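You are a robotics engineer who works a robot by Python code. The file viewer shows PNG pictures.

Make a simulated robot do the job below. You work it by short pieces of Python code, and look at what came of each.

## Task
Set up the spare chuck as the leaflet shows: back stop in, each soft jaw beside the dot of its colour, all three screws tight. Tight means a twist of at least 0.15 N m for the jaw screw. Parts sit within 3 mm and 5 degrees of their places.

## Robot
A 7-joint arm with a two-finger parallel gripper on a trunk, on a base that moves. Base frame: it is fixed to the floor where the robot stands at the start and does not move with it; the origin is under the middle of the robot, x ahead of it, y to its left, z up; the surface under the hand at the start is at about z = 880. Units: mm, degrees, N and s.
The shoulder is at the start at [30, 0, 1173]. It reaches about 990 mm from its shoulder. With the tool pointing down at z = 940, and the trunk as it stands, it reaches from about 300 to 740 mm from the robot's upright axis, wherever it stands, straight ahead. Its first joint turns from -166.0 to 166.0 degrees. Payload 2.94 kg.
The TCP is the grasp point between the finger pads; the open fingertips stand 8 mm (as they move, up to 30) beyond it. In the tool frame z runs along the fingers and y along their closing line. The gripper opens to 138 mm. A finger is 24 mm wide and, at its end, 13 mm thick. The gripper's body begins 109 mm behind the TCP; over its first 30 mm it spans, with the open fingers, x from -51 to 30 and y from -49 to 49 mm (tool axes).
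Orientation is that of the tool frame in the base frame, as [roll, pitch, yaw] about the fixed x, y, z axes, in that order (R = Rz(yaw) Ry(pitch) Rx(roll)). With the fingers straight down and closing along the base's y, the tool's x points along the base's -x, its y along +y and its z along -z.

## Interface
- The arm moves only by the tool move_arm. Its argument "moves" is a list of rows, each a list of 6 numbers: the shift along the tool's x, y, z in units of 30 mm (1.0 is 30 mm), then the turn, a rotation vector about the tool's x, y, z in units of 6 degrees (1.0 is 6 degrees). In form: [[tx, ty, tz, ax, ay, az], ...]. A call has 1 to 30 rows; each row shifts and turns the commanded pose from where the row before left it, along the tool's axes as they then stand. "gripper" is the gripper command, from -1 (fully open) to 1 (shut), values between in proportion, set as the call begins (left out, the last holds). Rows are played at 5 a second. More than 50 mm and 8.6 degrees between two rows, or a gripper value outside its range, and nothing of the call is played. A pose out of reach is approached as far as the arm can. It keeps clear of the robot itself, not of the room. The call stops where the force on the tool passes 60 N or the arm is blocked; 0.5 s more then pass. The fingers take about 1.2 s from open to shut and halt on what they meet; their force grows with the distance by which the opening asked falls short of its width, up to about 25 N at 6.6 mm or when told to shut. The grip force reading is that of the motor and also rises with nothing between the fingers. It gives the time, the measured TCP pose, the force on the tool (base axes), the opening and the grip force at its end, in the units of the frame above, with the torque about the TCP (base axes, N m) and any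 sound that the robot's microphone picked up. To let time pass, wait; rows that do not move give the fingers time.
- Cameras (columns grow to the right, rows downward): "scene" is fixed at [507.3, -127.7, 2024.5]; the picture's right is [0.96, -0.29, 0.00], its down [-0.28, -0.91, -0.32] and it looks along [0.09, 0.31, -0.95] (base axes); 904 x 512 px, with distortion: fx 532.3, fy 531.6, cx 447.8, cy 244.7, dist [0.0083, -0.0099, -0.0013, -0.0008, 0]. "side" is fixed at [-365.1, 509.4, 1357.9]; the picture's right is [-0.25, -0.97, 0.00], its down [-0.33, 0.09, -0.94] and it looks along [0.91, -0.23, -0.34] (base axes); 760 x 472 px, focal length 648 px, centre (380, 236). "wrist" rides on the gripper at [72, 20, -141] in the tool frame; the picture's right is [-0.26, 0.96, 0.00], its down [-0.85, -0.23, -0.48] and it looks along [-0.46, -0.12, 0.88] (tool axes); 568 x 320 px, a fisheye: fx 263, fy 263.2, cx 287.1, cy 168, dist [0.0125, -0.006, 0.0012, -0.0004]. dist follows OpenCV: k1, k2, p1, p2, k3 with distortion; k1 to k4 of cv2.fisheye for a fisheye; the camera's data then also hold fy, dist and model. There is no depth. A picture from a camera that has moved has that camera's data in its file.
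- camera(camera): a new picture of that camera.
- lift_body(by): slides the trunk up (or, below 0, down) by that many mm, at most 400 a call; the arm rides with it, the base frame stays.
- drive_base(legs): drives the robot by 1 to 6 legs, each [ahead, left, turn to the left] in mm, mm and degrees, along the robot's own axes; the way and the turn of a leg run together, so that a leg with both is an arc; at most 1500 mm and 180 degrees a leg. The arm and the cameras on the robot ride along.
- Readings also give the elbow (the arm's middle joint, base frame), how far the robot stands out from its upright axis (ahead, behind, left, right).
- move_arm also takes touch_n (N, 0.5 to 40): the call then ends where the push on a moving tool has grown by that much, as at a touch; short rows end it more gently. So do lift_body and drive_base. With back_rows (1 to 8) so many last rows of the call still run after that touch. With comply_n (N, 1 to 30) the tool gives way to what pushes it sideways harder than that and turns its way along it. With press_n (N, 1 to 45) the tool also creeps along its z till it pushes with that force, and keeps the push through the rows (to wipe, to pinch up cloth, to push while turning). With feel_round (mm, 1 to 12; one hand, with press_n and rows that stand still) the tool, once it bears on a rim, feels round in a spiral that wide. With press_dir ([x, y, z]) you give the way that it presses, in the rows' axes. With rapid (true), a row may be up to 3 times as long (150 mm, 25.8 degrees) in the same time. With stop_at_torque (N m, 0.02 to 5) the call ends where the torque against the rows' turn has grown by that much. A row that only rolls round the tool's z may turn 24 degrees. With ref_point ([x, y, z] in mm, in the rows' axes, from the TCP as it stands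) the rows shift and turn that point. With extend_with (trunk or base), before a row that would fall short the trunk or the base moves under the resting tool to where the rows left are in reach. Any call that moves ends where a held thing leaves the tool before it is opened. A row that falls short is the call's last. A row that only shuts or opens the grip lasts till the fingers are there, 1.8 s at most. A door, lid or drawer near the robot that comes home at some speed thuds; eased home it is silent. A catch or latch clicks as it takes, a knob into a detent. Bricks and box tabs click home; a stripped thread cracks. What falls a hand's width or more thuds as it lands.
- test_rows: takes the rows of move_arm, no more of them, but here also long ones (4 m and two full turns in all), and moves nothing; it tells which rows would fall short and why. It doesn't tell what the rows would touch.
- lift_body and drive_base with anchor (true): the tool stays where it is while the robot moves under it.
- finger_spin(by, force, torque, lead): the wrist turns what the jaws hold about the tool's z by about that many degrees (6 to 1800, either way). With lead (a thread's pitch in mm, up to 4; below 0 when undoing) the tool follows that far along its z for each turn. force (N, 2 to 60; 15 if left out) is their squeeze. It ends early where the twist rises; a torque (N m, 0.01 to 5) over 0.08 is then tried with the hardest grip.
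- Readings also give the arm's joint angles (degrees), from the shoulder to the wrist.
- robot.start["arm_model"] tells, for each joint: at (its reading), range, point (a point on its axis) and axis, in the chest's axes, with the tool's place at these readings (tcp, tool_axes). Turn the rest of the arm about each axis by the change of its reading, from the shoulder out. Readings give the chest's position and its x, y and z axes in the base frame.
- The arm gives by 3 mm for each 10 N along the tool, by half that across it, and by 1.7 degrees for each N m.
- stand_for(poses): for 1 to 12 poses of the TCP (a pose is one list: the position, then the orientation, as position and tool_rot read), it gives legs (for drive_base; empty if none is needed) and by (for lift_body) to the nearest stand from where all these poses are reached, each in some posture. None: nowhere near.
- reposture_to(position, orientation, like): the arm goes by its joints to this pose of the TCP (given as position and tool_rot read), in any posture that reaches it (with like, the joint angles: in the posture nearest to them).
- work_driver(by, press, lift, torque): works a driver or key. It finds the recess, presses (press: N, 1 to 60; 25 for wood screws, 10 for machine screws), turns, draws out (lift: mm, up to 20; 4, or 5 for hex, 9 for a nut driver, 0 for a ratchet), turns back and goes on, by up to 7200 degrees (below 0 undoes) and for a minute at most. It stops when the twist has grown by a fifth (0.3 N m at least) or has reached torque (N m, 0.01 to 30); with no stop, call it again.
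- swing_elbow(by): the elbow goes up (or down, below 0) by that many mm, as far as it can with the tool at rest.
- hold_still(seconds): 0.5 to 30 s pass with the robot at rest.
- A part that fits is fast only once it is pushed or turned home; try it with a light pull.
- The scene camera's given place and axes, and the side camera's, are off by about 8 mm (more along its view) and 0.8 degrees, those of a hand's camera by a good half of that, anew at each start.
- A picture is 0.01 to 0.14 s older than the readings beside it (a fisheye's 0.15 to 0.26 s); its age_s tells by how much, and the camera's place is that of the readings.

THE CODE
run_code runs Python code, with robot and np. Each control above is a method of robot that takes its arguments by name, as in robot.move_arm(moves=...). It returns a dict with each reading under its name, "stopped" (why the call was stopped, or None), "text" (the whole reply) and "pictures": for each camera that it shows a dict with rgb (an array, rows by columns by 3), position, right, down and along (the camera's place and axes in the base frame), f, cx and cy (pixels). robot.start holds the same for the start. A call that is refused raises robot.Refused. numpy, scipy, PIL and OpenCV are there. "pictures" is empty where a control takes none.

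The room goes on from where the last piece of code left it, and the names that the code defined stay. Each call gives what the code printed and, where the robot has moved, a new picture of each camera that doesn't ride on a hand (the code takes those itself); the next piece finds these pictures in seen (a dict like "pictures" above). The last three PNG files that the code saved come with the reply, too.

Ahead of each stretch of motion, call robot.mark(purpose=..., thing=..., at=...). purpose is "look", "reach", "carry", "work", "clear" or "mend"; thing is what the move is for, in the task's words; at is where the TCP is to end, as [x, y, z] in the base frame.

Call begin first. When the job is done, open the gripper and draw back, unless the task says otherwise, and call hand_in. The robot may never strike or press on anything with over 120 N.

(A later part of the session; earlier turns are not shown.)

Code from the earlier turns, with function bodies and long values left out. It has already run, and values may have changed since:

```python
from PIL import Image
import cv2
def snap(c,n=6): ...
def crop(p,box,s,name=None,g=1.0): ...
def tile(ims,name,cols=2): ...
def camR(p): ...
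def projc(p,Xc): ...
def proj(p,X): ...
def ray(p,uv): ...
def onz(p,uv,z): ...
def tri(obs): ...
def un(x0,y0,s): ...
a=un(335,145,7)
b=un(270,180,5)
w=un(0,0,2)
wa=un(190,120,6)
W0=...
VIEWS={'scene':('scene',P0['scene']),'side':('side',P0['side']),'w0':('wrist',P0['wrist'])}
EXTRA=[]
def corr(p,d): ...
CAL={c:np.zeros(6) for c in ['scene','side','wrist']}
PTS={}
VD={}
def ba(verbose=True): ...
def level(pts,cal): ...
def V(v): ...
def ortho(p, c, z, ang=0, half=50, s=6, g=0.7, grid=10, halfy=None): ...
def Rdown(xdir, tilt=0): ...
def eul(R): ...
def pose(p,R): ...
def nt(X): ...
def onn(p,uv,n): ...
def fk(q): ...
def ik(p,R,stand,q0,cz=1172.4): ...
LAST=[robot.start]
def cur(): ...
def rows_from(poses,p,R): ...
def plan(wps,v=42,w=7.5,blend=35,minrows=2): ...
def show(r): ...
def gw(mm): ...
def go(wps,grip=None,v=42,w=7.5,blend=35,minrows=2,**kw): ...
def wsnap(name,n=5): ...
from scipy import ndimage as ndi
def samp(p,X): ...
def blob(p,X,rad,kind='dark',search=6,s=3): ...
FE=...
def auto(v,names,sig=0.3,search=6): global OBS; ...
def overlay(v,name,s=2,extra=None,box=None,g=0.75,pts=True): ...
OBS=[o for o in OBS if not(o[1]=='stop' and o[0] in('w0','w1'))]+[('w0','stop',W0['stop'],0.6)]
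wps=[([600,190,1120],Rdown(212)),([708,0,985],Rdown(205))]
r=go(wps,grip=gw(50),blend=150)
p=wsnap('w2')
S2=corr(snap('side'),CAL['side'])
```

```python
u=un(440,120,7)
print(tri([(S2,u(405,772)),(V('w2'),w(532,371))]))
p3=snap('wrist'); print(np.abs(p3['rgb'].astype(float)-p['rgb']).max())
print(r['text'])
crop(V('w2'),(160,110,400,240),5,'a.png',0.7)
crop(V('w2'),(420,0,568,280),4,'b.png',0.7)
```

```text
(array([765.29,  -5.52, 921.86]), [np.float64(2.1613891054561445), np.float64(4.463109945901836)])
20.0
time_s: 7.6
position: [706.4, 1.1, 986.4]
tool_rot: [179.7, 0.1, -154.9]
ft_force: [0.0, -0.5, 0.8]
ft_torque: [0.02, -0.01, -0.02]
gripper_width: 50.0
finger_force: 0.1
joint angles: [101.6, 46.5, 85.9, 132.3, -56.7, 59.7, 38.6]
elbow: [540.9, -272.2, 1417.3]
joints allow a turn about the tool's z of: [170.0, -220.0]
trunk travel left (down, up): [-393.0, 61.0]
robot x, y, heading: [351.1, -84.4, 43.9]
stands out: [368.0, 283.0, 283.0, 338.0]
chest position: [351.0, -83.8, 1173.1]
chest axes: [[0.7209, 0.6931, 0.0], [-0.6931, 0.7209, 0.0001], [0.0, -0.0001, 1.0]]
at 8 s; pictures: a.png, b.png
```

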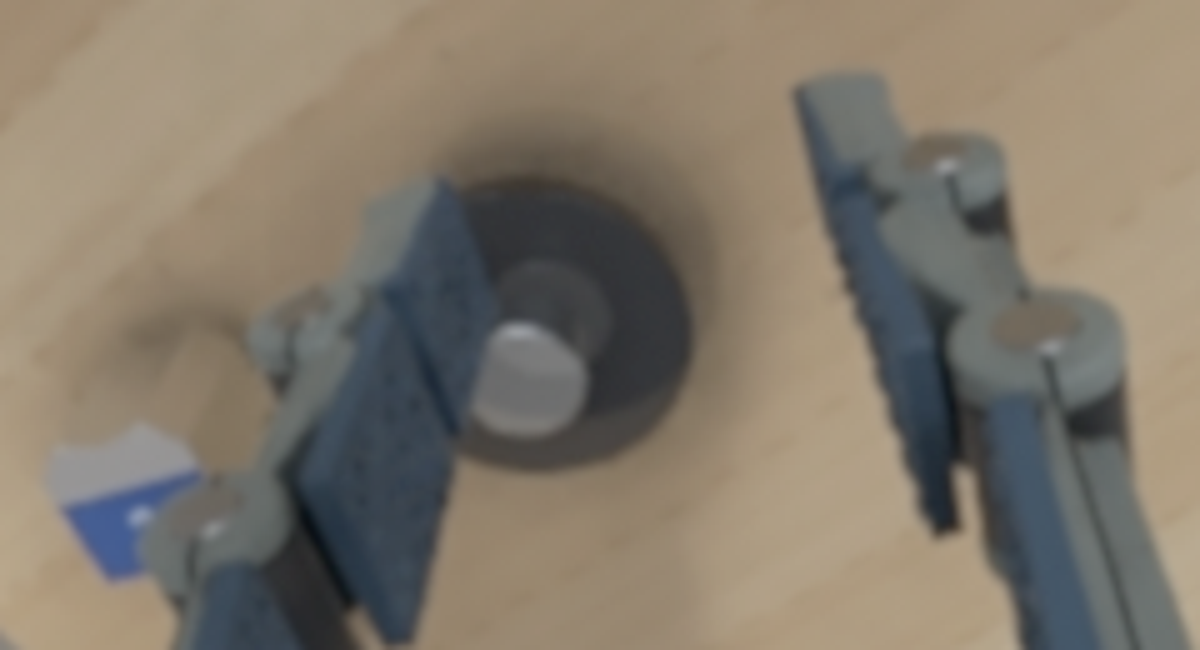

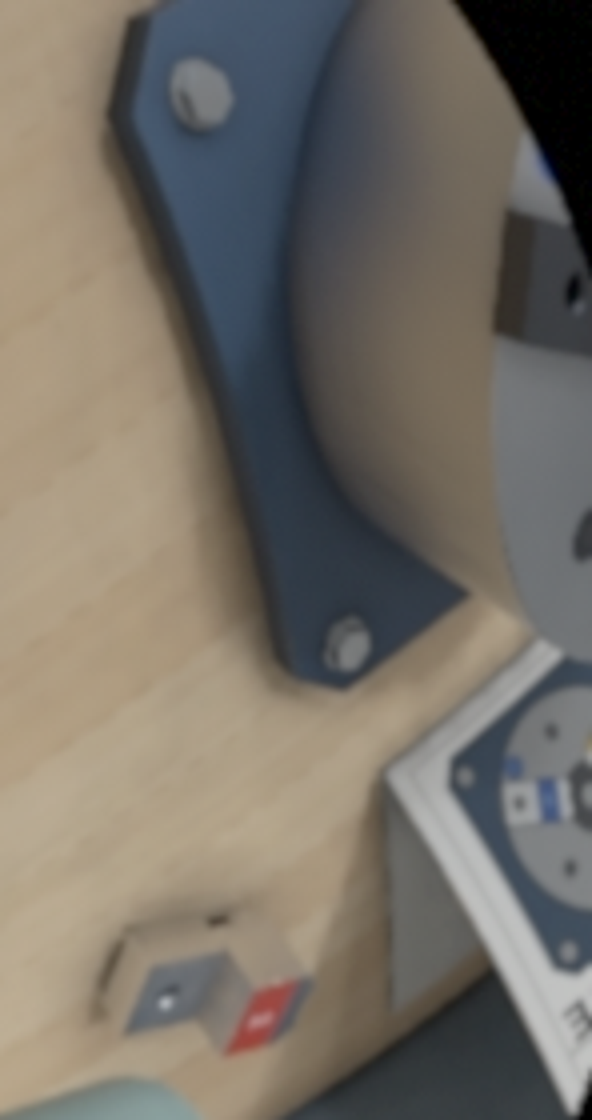

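```python
ua=un(160,110,5); ub=un(420,0,4)
VIEWS['side2']=('side',snap('side'))
OBS+=[('w2','jR',ub(260,1019),0.3),('w2','holeB',ub(577,292),0.5),('w2','hR',ub(168,997),0.4),('w2','jB',ua(148,525),0.8),('w2','stop2',ua(528,380),0.4),('side2','stop2',u(405,772),0.4),
('scene','hR',un(502,149,9)(302,330),0.3),('side','hR',un(305,215,10)(403,255),0.4),('w0','hR',wa(812,951),0.4),
('w2','bFR',ub(208,91),0.4),('w2','bRR',ub(353,651),0.4),('scene','bFR',a(692,897),0.5),('scene','bRR',a(973,412),0.5),('side','bFR',b(923,557),0.4),('w0','bFR',wa(363,576),0.5),
('w2','tc',w(181,326),0.7),('scene','tc',np.array([604.5,433.5]),0.7),('w1','tc',w(79,297),0.7)]
ba()
def toolpts(p,L): return np.array(L)@p['R'].T+p['tcp']
def fing(wd,ext):
    L=[]
    for s in (1,-1):
        L+=[[x,s*wd/2,ext] for x in np.linspace(-12,12,9)]
        for x in (-12,12): L+=[[x,s*wd/2,ext-k] for k in range(0,40,5)]+[[x,s*(wd/2+k),ext] for k in (4,8,13)]
    return L
F=toolpts(VIEWS['w2'][1],fing(50,29))
overlay('w2','a.png',6,[F],(200,110,380,220)); overlay('side2','b.png',16,[F],(475,190,545,255))
```

```text
scene rms 0.18 []
side rms 0.14 []
w0 rms 0.25 []
w1 rms 0.15 []
w2 rms 0.36 []
side2 rms 1.88 [('stop2', [2.6, 0.5])]
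scene [ 5.58  3.13 14.36 -1.13 -0.17  0.07] +- [3.05 3.08 3.27 0.16 0.15 0.1 ]
side [-11.66  -1.99   6.94   0.01  -0.19   0.27] +- [2.22 2.64 2.38 0.09 0.12 0.1 ]
wrist [ 1.7  -0.31 -4.36  0.16 -0.37  0.27] +- [1.39 1.5  2.67 0.11 0.1  0.11]
bFR [563.91 159.48 900.66] +- [1.32 1.35 2.92]
bRR [696.51 287.78 900.76] +- [1.45 2.24 3.42]
dotB [547.78 209.74 972.15] +- [1.28 1.28 2.85]
dotR [639.98 331.11 972.51] +- [1.35 1.35 3.06]
dotY [489.01 350.97 972.14] +- [1.24 1.23 2.85]
g1 [541.97 365.54 972.14] +- [1.27 1.25 2.86]
g2 [508.54 248.8  972.1 ] +- [1.25 1.25 2.85]
g3 [626.47 278.28 972.11] +- [1.31 1.31 2.86]
hR [842.08 288.31 904.26] +- [1.56 1.55 3.13]
holeB [578.38 217.74 982.52] +- [1.28 1.32 2.86]
holeR [617.06 354.71 982.49] +- [1.36 1.3  2.86]
holeY [479.24 320.28 982.39] +- [1.27 1.25 2.86]
jB [812.44 -86.53 925.54] +- [1.74 1.64 3.1 ]
jR [833.84 320.6  925.61] +- [1.51 1.51 3.1 ]
jY [1097.88  197.9   925.56] +- [2.12 1.85 3.12]
rivL [303.23 646.89 886.55] +- [1.43 1.48 2.97]
rivR [410.28 535.16 886.69] +- [1.41 1.34 2.96]
s1 [328.82 621.67 917.3 ] +- [1.56 1.51 2.97]
s2 [358.04 591.38 917.28] +- [1.56 1.47 2.97]
s3 [387.09 561.12 917.28] +- [1.58 1.45 2.97]
stop [701.56  -0.75 917.13] +- [1.52 1.52 3.04]
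stop2 [761.73  -9.67 924.61] +- [1.8  1.43 3.29]
tc [ 801.36 -253.62  875.36] +- [2.1  2.45 3.73]
at 8 s; pictures: a.png, b.png
```

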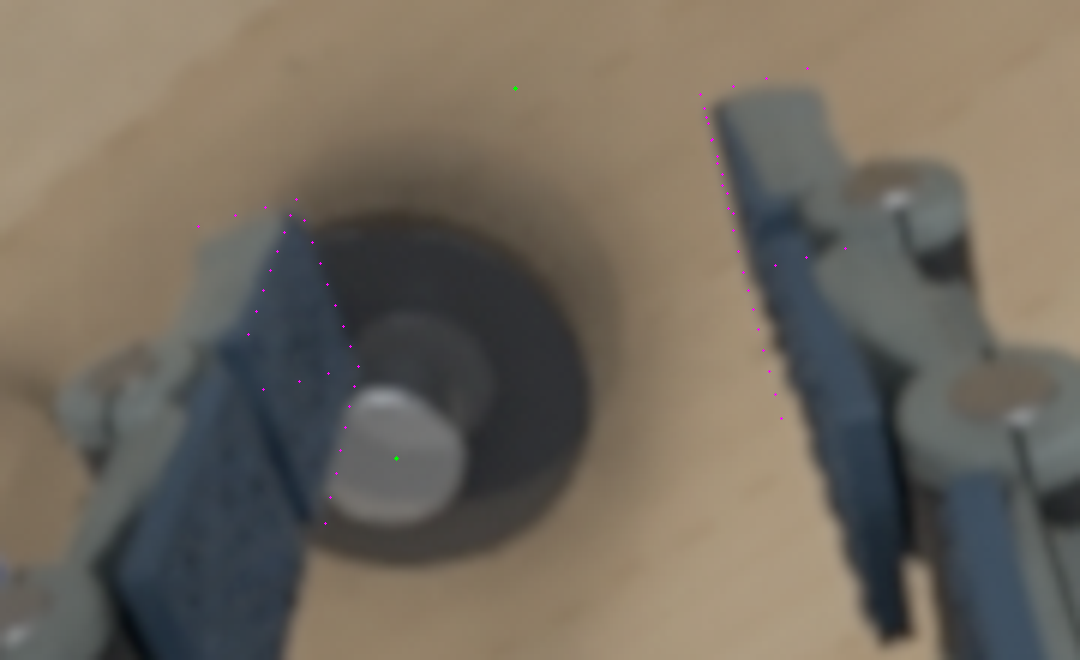

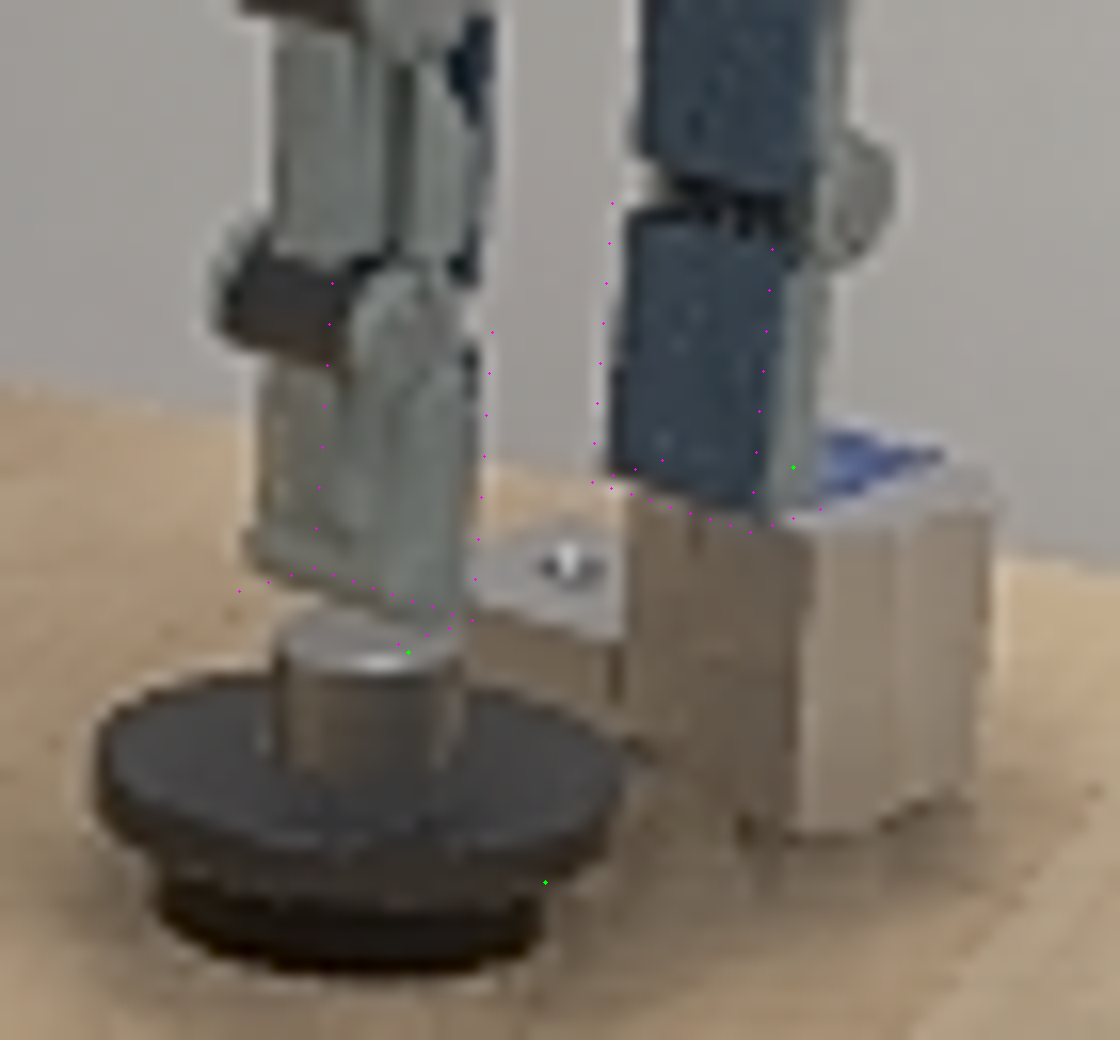

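```python
print(onz(V('side2'),u(405,772),917),onz(V('w2'),ua(528,380),917))
show(robot.hold_still(seconds=0.5))
wsnap('w2b'); VIEWS['side2b']=('side',snap('side'))
VD['w2b']=VD['w2']
overlay('w2b','a.png',6,[F],(200,110,380,220)); overlay('side2b','b.png',16,[F],(475,190,545,255))
```

```text
[785.32 -15.02 917.  ] [766.25 -10.05 917.  ]
time_s: 8.7 | position: [706.3, 1.5, 986.8] | tool_rot: [-180.0, 0.2, -154.9] | ft_force: [0.2, -0.5, -0.4] | mean force: [0.07, 0.05, -0.17] | ft_torque: [-0.01, -0.02, -0.04] | gripper_width: 50.0 | finger_force: 0.0 | joint angles: [101.4, 46.3, 85.9, 132.3, -56.8, 59.7, 38.9] | chest position: [351.0, -83.7, 1173.1]
at 9 s; pictures: scene, side, a.png, b.png
```

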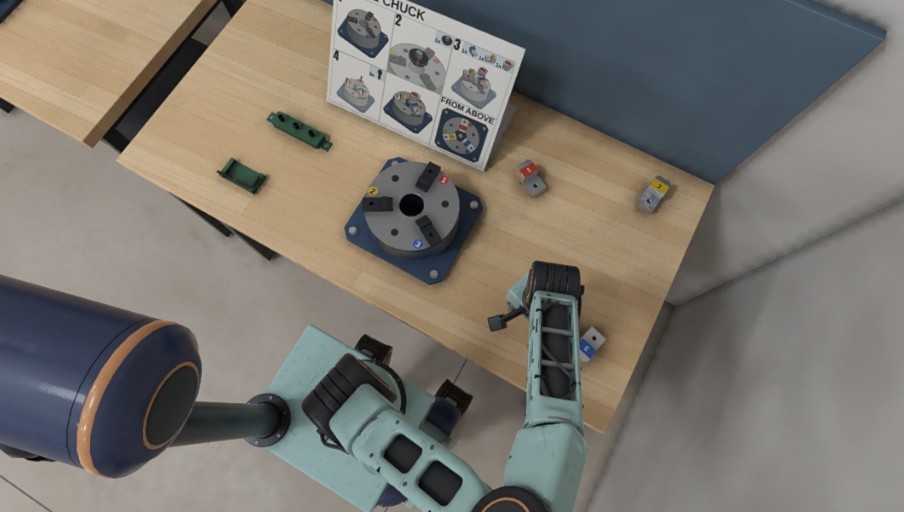

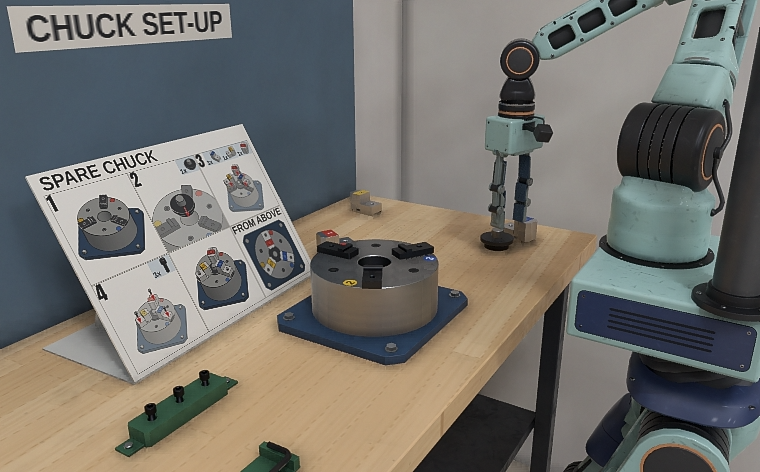

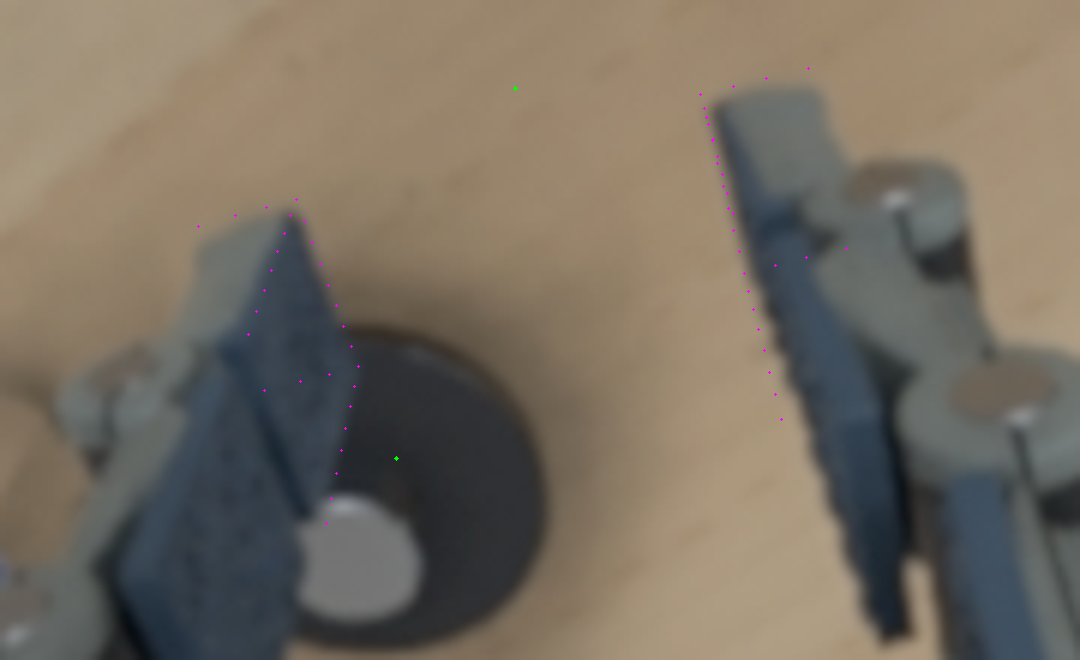

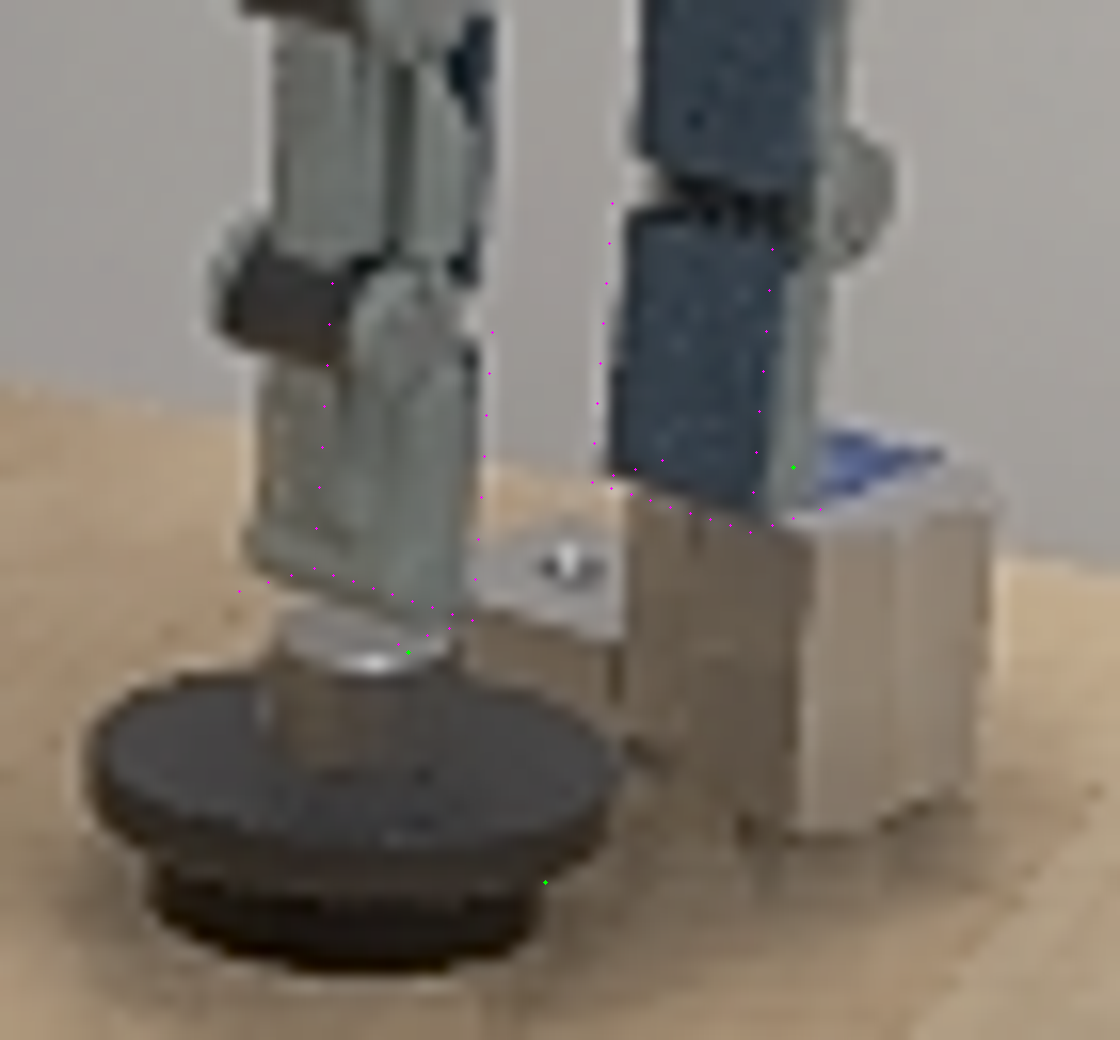

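```python
def track(im1,im2,uv,win=15):
    g1=cv2.cvtColor(im1,cv2.COLOR_RGB2GRAY); g2=cv2.cvtColor(im2,cv2.COLOR_RGB2GRAY)
    o,s,e=cv2.calcOpticalFlowPyrLK(g1,g2,np.float32([[uv]]),None,winSize=(win,win),maxLevel=1); return o[0,0].astype(float)
new=[]
for o in OBS:
    if o[1]=='stop2': continue
    if o[0]=='w2':
        uv=track(VIEWS['w2'][1]['rgb'],VIEWS['w2b'][1]['rgb'],o[2]); print(o[1],uv-o[2]); o=('w2b',o[1],uv,o[3])
    new.append(o)
OBS=new; del VIEWS['w2'],VIEWS['side2'],PTS['stop2']
OBS+=[('w2b','stop2',un(200,110,6)(355,560),0.4),('side2b','stop2',un(475,190,16)(360,640),0.4)]
def e2(pts,cal): return [(pts['stop'][2]-pts['stop2'][2])/0.2]
EXTRA.append(e2)
# fingertip corners (tool frame) seen by side camera and wrist camera
pw=VIEWS['w2b'][1]; uS=un(475,190,16); uW=un(200,110,6)
FO=[('side2b',[-12,-25,27.5],uS(607,472),.5),('side2b',[12,-25,27.5],uS(762,520),.5),('side2b',[12,25,27.5],uS(468,610),.7),
    ('w2b',[12,-25,27.5],uW(296,206),.6),('w2b',[-12,-25,27.5],uW(358,372),.6),('w2b',[12,25,27.5],uW(706,104),.6)]
def e3(pts,cal):
    r=[]
    for v,X,uv,s in FO:
        c,p=VIEWS[v]; r+=list((proj(corr(p,cal[c]),toolpts(pw,[X]))[0]-uv)/(s*np.array([1,2])))
    return r
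EXTRA.append(e3)
ba(); print(np.array(e3(PTS,CAL)))
def circ(c,r,z,n=36): return [[c[0]+r*np.cos(t),c[1]+r*np.sin(t),z] for t in np.linspace(0,2*np.pi,n,endpoint=False)]
s=PTS['stop2']; M=[circ(s,12,s[2]),circ(s,34,s[2]-16),circ(s,34,s[2]-22),circ(s,24.5,s[2]-34)]
overlay('w2b','a.png',6,M,(200,130,380,240)); overlay('side2b','b.png',16,M,(475,190,545,255))
```

```text
jR [ 0.06 -0.04]
holeB [-0.  -0.1]
hR [ 0.05 -0.04]
jB [-0.03 -0.04]
bFR [0.04 0.01]
bRR [ 0.01 -0.01]
tc [ 0.57 -0.11]
scene rms 0.17 []
side rms 0.16 []
w0 rms 0.24 []
w1 rms 0.13 []
w2b rms 0.36 []
side2b rms 0.05 []
scene [ 4.73  2.82 14.4  -1.12 -0.13 -0.02] +- [2.85 2.95 2.05 0.15 0.14 0.09]
side [-9.94 -2.1   7.15  0.   -0.32  0.24] +- [1.86 1.73 2.06 0.08 0.1  0.09]
wrist [ 1.3  -0.2  -4.22  0.16 -0.29  0.24] +- [0.43 0.6  1.13 0.11 0.1  0.1 ]
bFR [563.99 159.89 900.62] +- [0.92 0.67 1.23]
bRR [696.7  288.68 900.48] +- [1.11 1.84 2.08]
dotB [547.93 210.29 972.25] +- [0.85 0.54 1.12]
dotR [639.98 331.75 972.58] +- [1.   0.71 1.49]
dotY [489.02 351.34 972.25] +- [0.86 0.56 1.13]
g1 [541.95 366.   972.24] +- [0.92 0.56 1.14]
g2 [508.66 249.25 972.21] +- [0.82 0.54 1.12]
g3 [626.55 278.94 972.21] +- [0.94 0.55 1.13]
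hR [842.5  289.35 904.08] +- [1.2  0.82 1.4 ]
holeB [578.39 218.28 982.59] +- [0.87 0.59 1.12]
holeR [617.05 355.31 982.57] +- [1.04 0.62 1.14]
holeY [479.28 320.63 982.47] +- [0.89 0.6  1.13]
jB [813.2  -85.67 925.43] +- [1.27 0.83 1.27]
jR [834.21 321.63 925.51] +- [1.14 0.78 1.27]
jY [1098.64  199.48  925.45] +- [1.77 1.04 1.29]
rivL [302.92 646.87 886.56] +- [1.2  1.13 1.48]
rivR [410.15 535.38 886.7 ] +- [1.15 0.89 1.47]
s1 [328.53 621.69 917.33] +- [1.35 1.16 1.49]
s2 [357.79 591.47 917.32] +- [1.34 1.11 1.49]
s3 [386.89 561.27 917.32] +- [1.35 1.06 1.49]
stop [702.19   0.07 917.09] +- [1.03 0.72 1.25]
stop2 [788.07 -13.92 917.08] +- [1.14 0.62 1.26]
tc [ 802.24 -253.14  874.03] +- [1.72 1.87 2.61]
[-0.75 -0.29 -0.32 -0.16  1.12 -0.1   0.12 -0.04  0.24  0.4  -0.41 -0.6 ]
at 9 s; pictures: a.png, b.png
```

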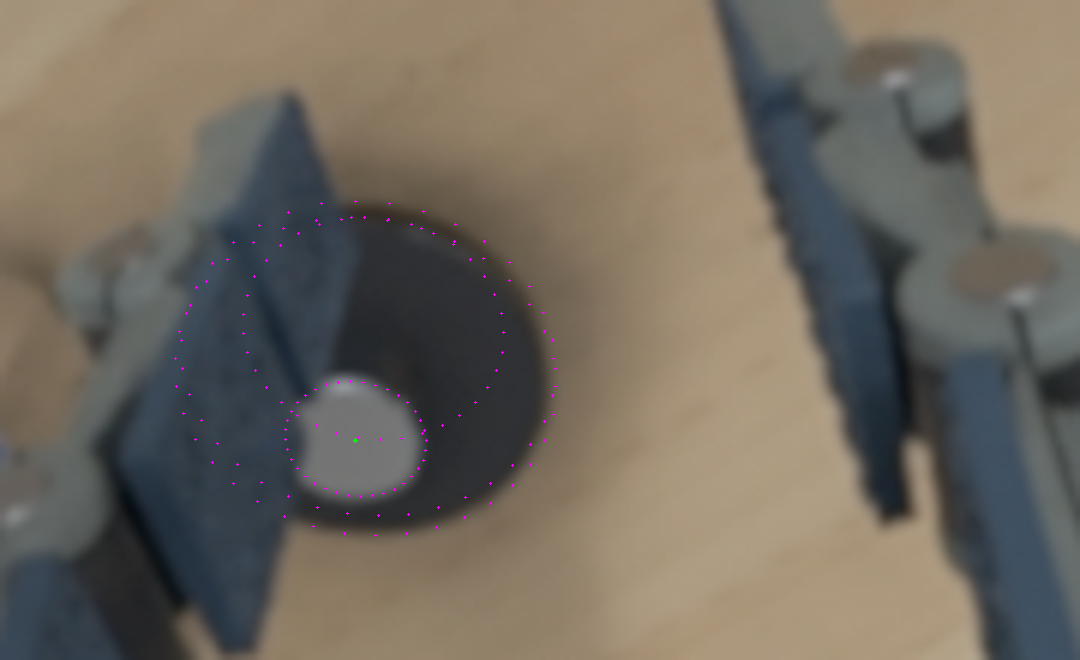

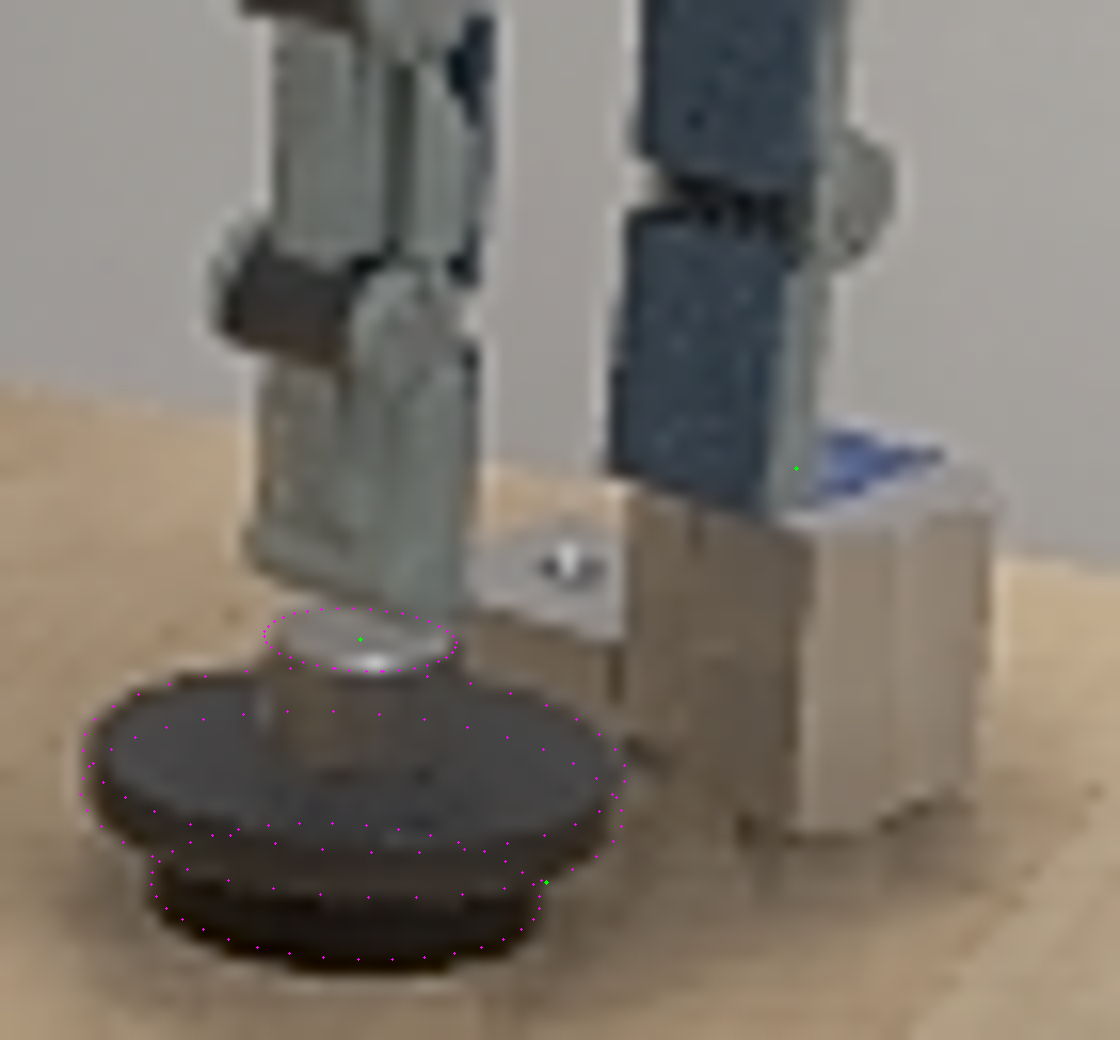

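```python
tile([ortho(V('w2b'),PTS['stop2'],917,0,22,12),ortho(V('scene'),PTS['stop'],917,0,22,12)],'a.png')
```

```text
at 9 s; pictures: a.png
```

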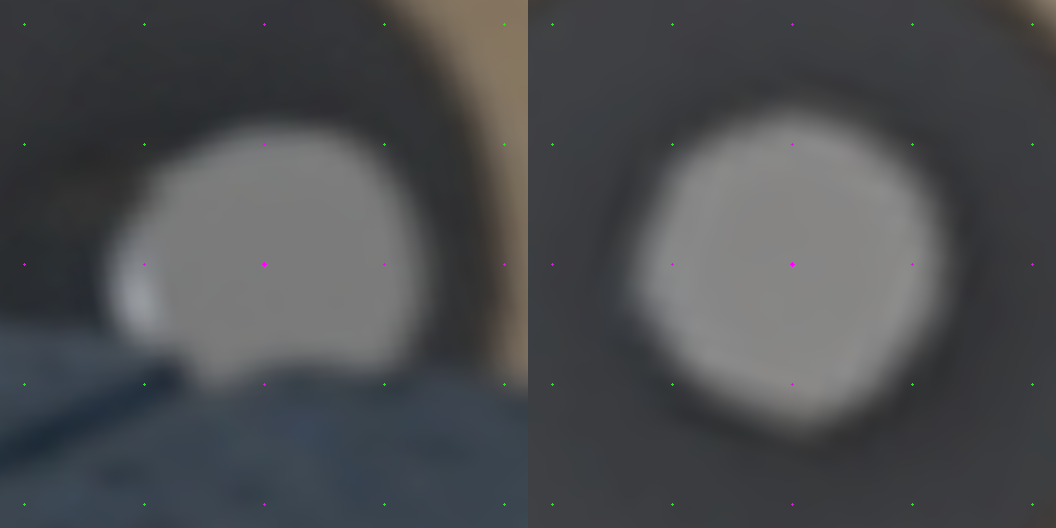

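```python
def go(wps,grip=None,v=42,w=7.5,blend=35,minrows=2,still=0,**kw):
    rows=plan(wps,v,w,blend,minrows)+[[0.]*6]*still
    if grip is not None: kw['gripper']=grip
    while rows:
        r=show(robot.move_arm(moves=rows[:30],**kw)); rows=rows[30:]
        if r['stopped']: break
    return r
s=PTS['stop2']
robot.mark(purpose='reach',thing='back stop',at=[788,-14,933])
go([([s[0],s[1],968],Rdown(205)),([s[0],s[1],933],None)],v=25,blend=25,still=1)
p=wsnap('w3'); overlay('w3','a.png',5,M,(180,60,400,220))
VIEWS['side3']=('side',snap('side')); overlay('side3','b.png',12,M,(465,190,545,260))
```

```text
time_s: 10.3 | position: [788.2, -15.9, 931.3] | tool_rot: [180.0, 0.0, -154.9] | ft_force: [-0.9, 0.0, 1.6] | ft_torque: [-0.05, -0.05, -0.03] | gripper_width: 50.0 | finger_force: 0.0 | joint angles: [91.3, 55.9, 71.5, 118.8, -65.0, 60.0, 33.7] | joints allow a turn about the tool's z of: [240.0, -210.0] | chest position: [350.8, -84.2, 1172.6]
at 10 s; pictures: scene, side, a.png, b.png
```

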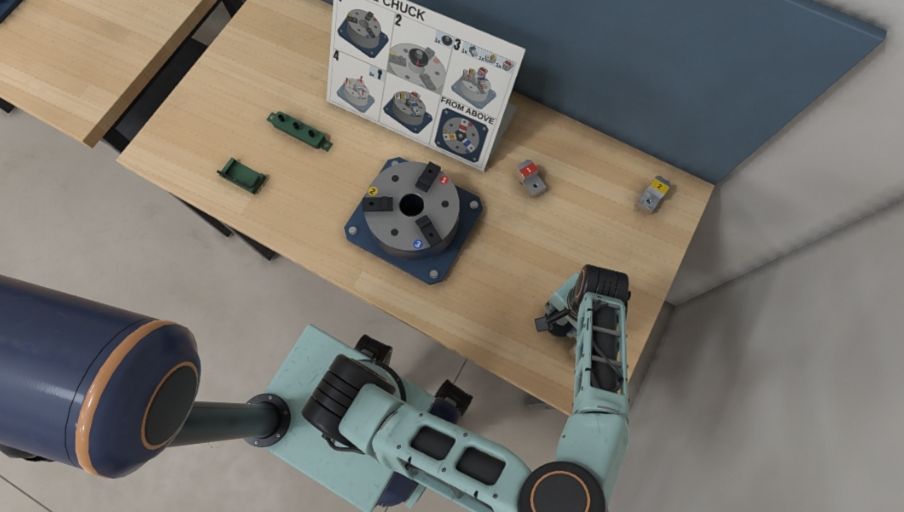

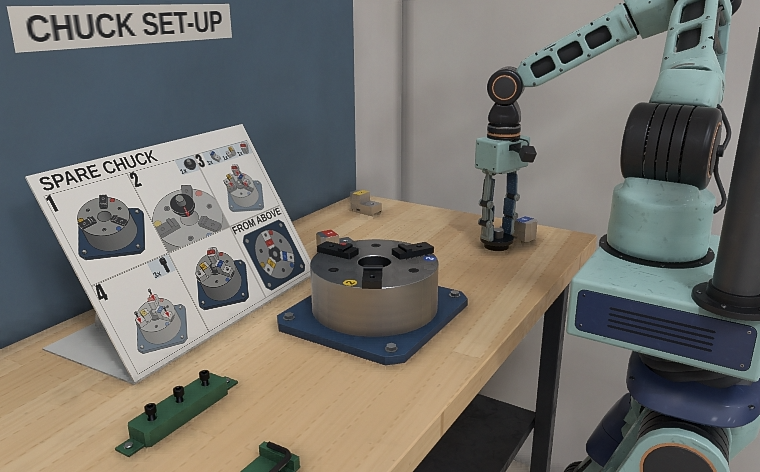

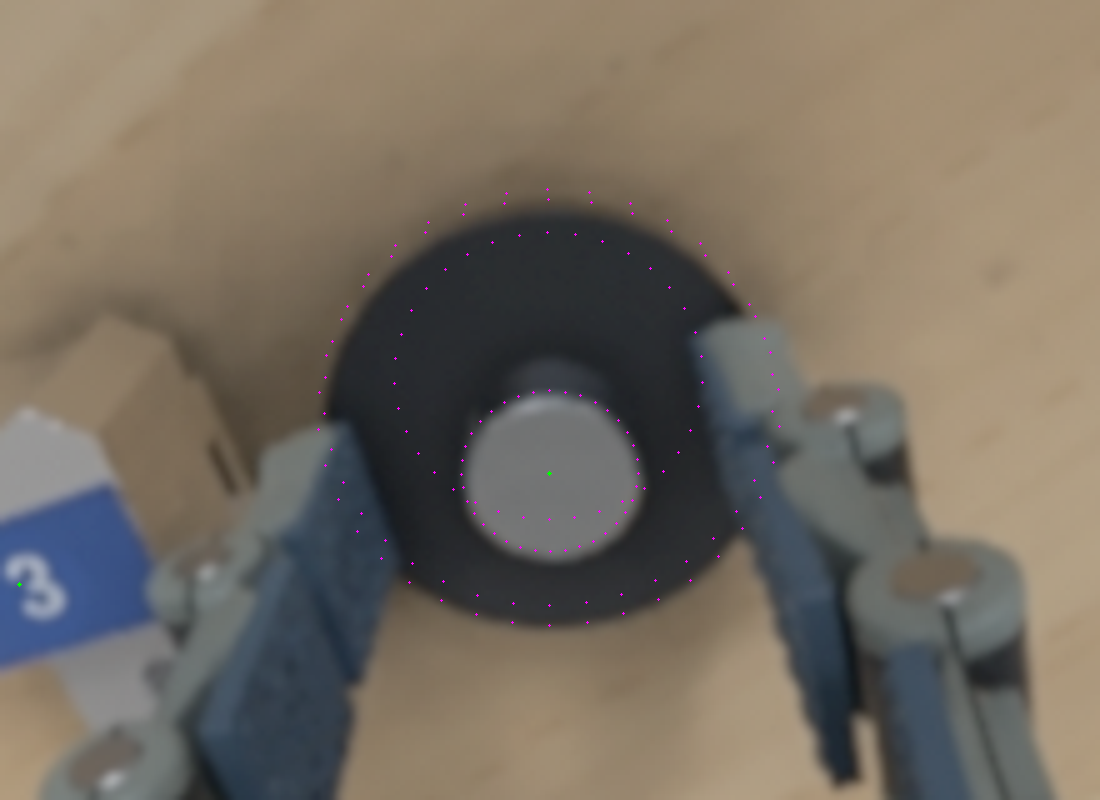

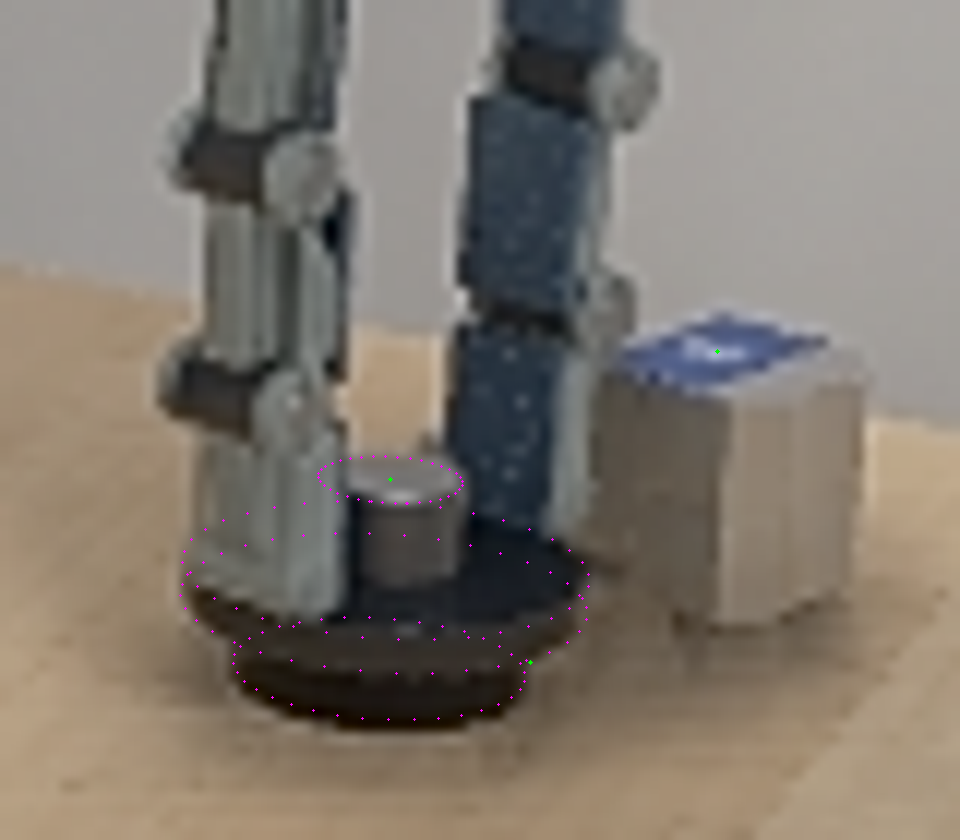

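```python
def rel(d,n=1,still=0,**kw):
    p,R=cur(); row=[float(x) for x in np.r_[R.T@np.array(d,float)/30/n,0,0,0]]
    return show(robot.move_arm(moves=[row]*n+[[0.]*6]*still,**kw))
rel([0.4,1.6,1.0],1,4,gripper=1)
p=wsnap('w4'); overlay('w4','a.png',5,M,(150,60,400,220))
overlay('w4','b.png',2)
```

```text
time_s: 11.4 | position: [789.1, -14.1, 932.2] | tool_rot: [-179.9, 0.0, -154.9] | ft_force: [0.3, 1.2, -0.2] | mean force: [0.19, 1.15, -0.04] | ft_torque: [-0.05, 0.0, 0.01] | gripper_width: 24.1 | finger_force: 24.9 | joint angles: [91.1, 55.7, 71.5, 118.8, -65.0, 59.9, 33.9] | joints allow a turn about the tool's z of: [240.0, -210.0] | chest position: [351.1, -83.8, 1172.5]
at 11 s; pictures: scene, side, a.png, b.png
```

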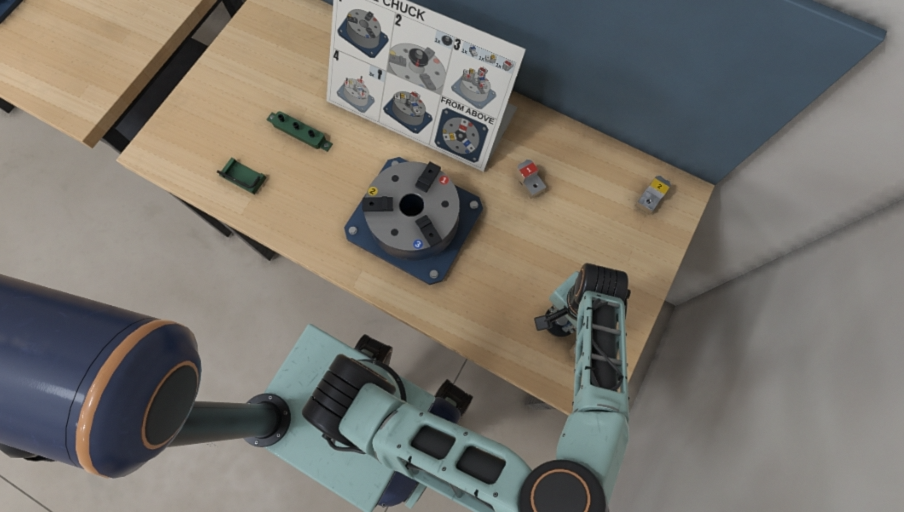

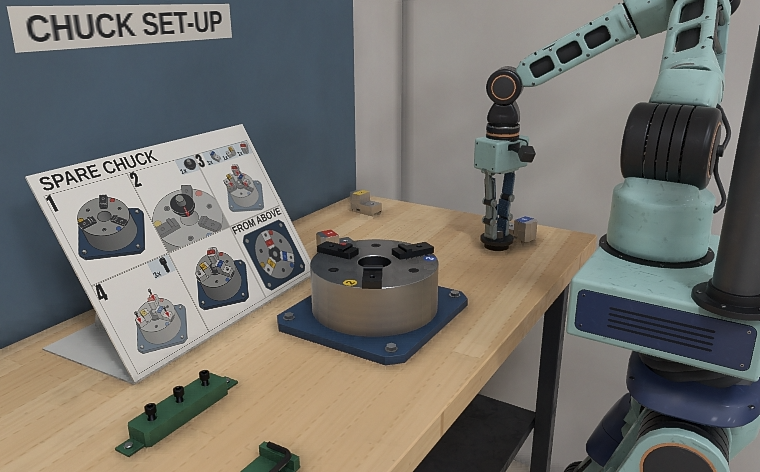

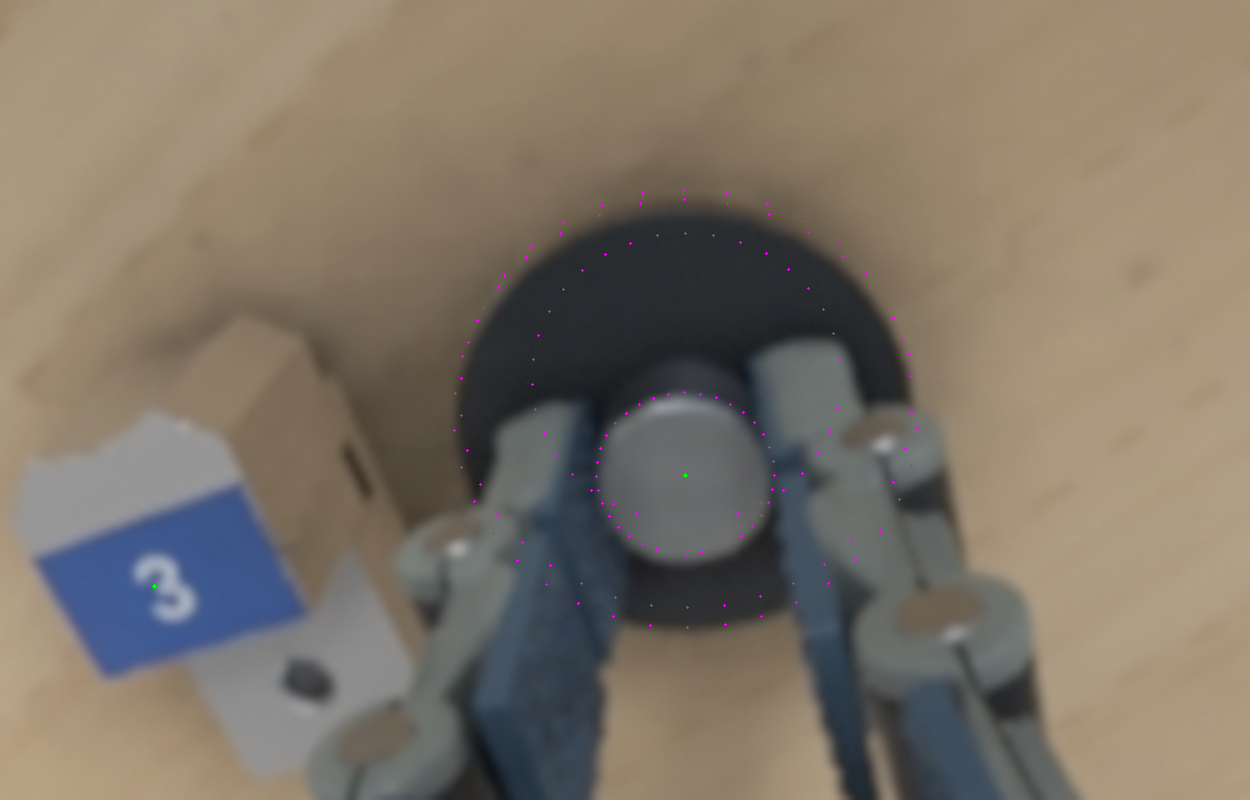

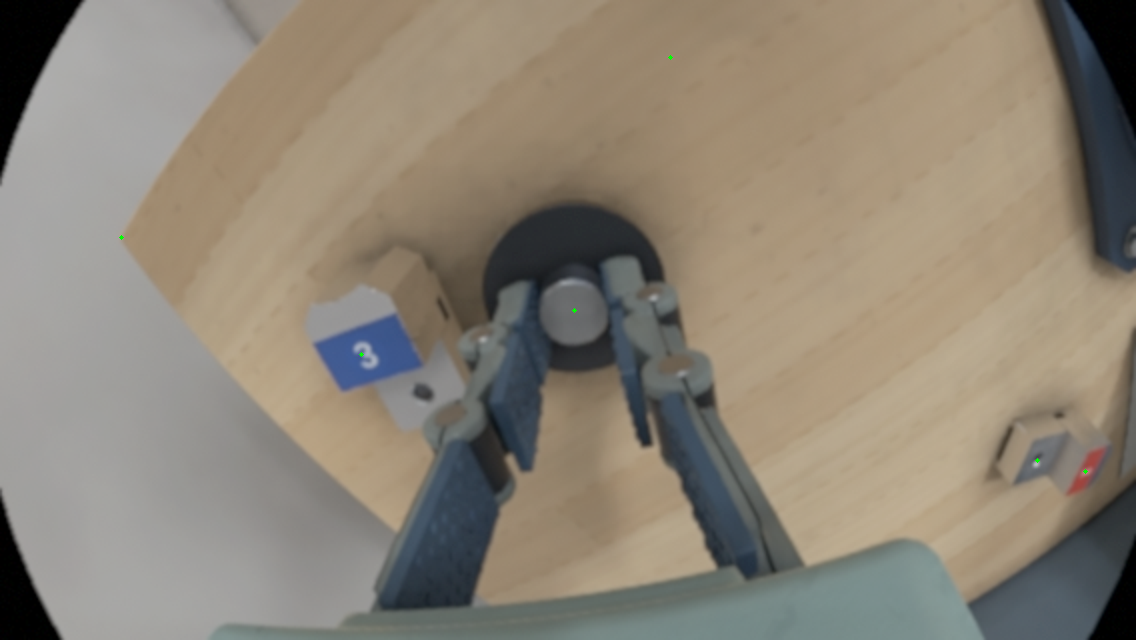

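```python
u4=un(150,60,5)
cs=[onz(V('w4'),u4(*c),925.4) for c in [(34,557),(241,483),(307,615),(105,680)]]
print(np.array(cs),[np.linalg.norm(cs[i]-cs[i-1]) for i in range(4)])
OBS=[o for o in OBS if not(o[0]=='w2b' and o[1]=='jB')]
OBS+=[('w4','jB',proj(V('w4'),np.mean(cs,0))[0],0.3),('w4','hB',u4(309,683),0.5),('scene','hB',un(560,314,9)(308,216),0.3),('side','hB',un(488,205,10)(227,205),0.3),('w3','stop2',un(180,60,5)(553,478),0.5)]
robot.mark(purpose='carry',thing='back stop',at=[559,298,1011])
go([([789,-14,1010],None),([690,170,1062],Rdown(215)),([558.7,298.1,1055],Rdown(224)),([558.7,298.1,1034],None)],blend=40,still=2)
p=wsnap('w5'); overlay('w5','a.png',2)
```

```text
[[ 811.88 -104.65  925.4 ]
 [ 794.87  -72.53  925.4 ]
 [ 813.91  -62.8   925.4 ]
 [ 831.44  -94.57  925.4 ]] [np.float64(22.00747347431306), np.float64(36.34917867657064), np.float64(21.378170377003197), np.float64(36.29245402623047)]
time_s: 14.6 | position: [559.2, 299.8, 1034.7] | tool_rot: [179.7, -0.2, -136.2] | ft_force: [0.5, -0.5, -5.1] | mean force: [-0.11, 0.37, -5.55] | ft_torque: [0.01, -0.01, 0.03] | gripper_width: 24.1 | finger_force: 24.4 | joint angles: [42.1, 41.8, 80.5, 116.8, -46.5, 64.1, 60.1] | joints allow a turn about the tool's z of: [140.0, -250.0] | chest position: [351.1, -83.8, 1172.1]
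at 15 s; pictures: scene, side, a.png
```

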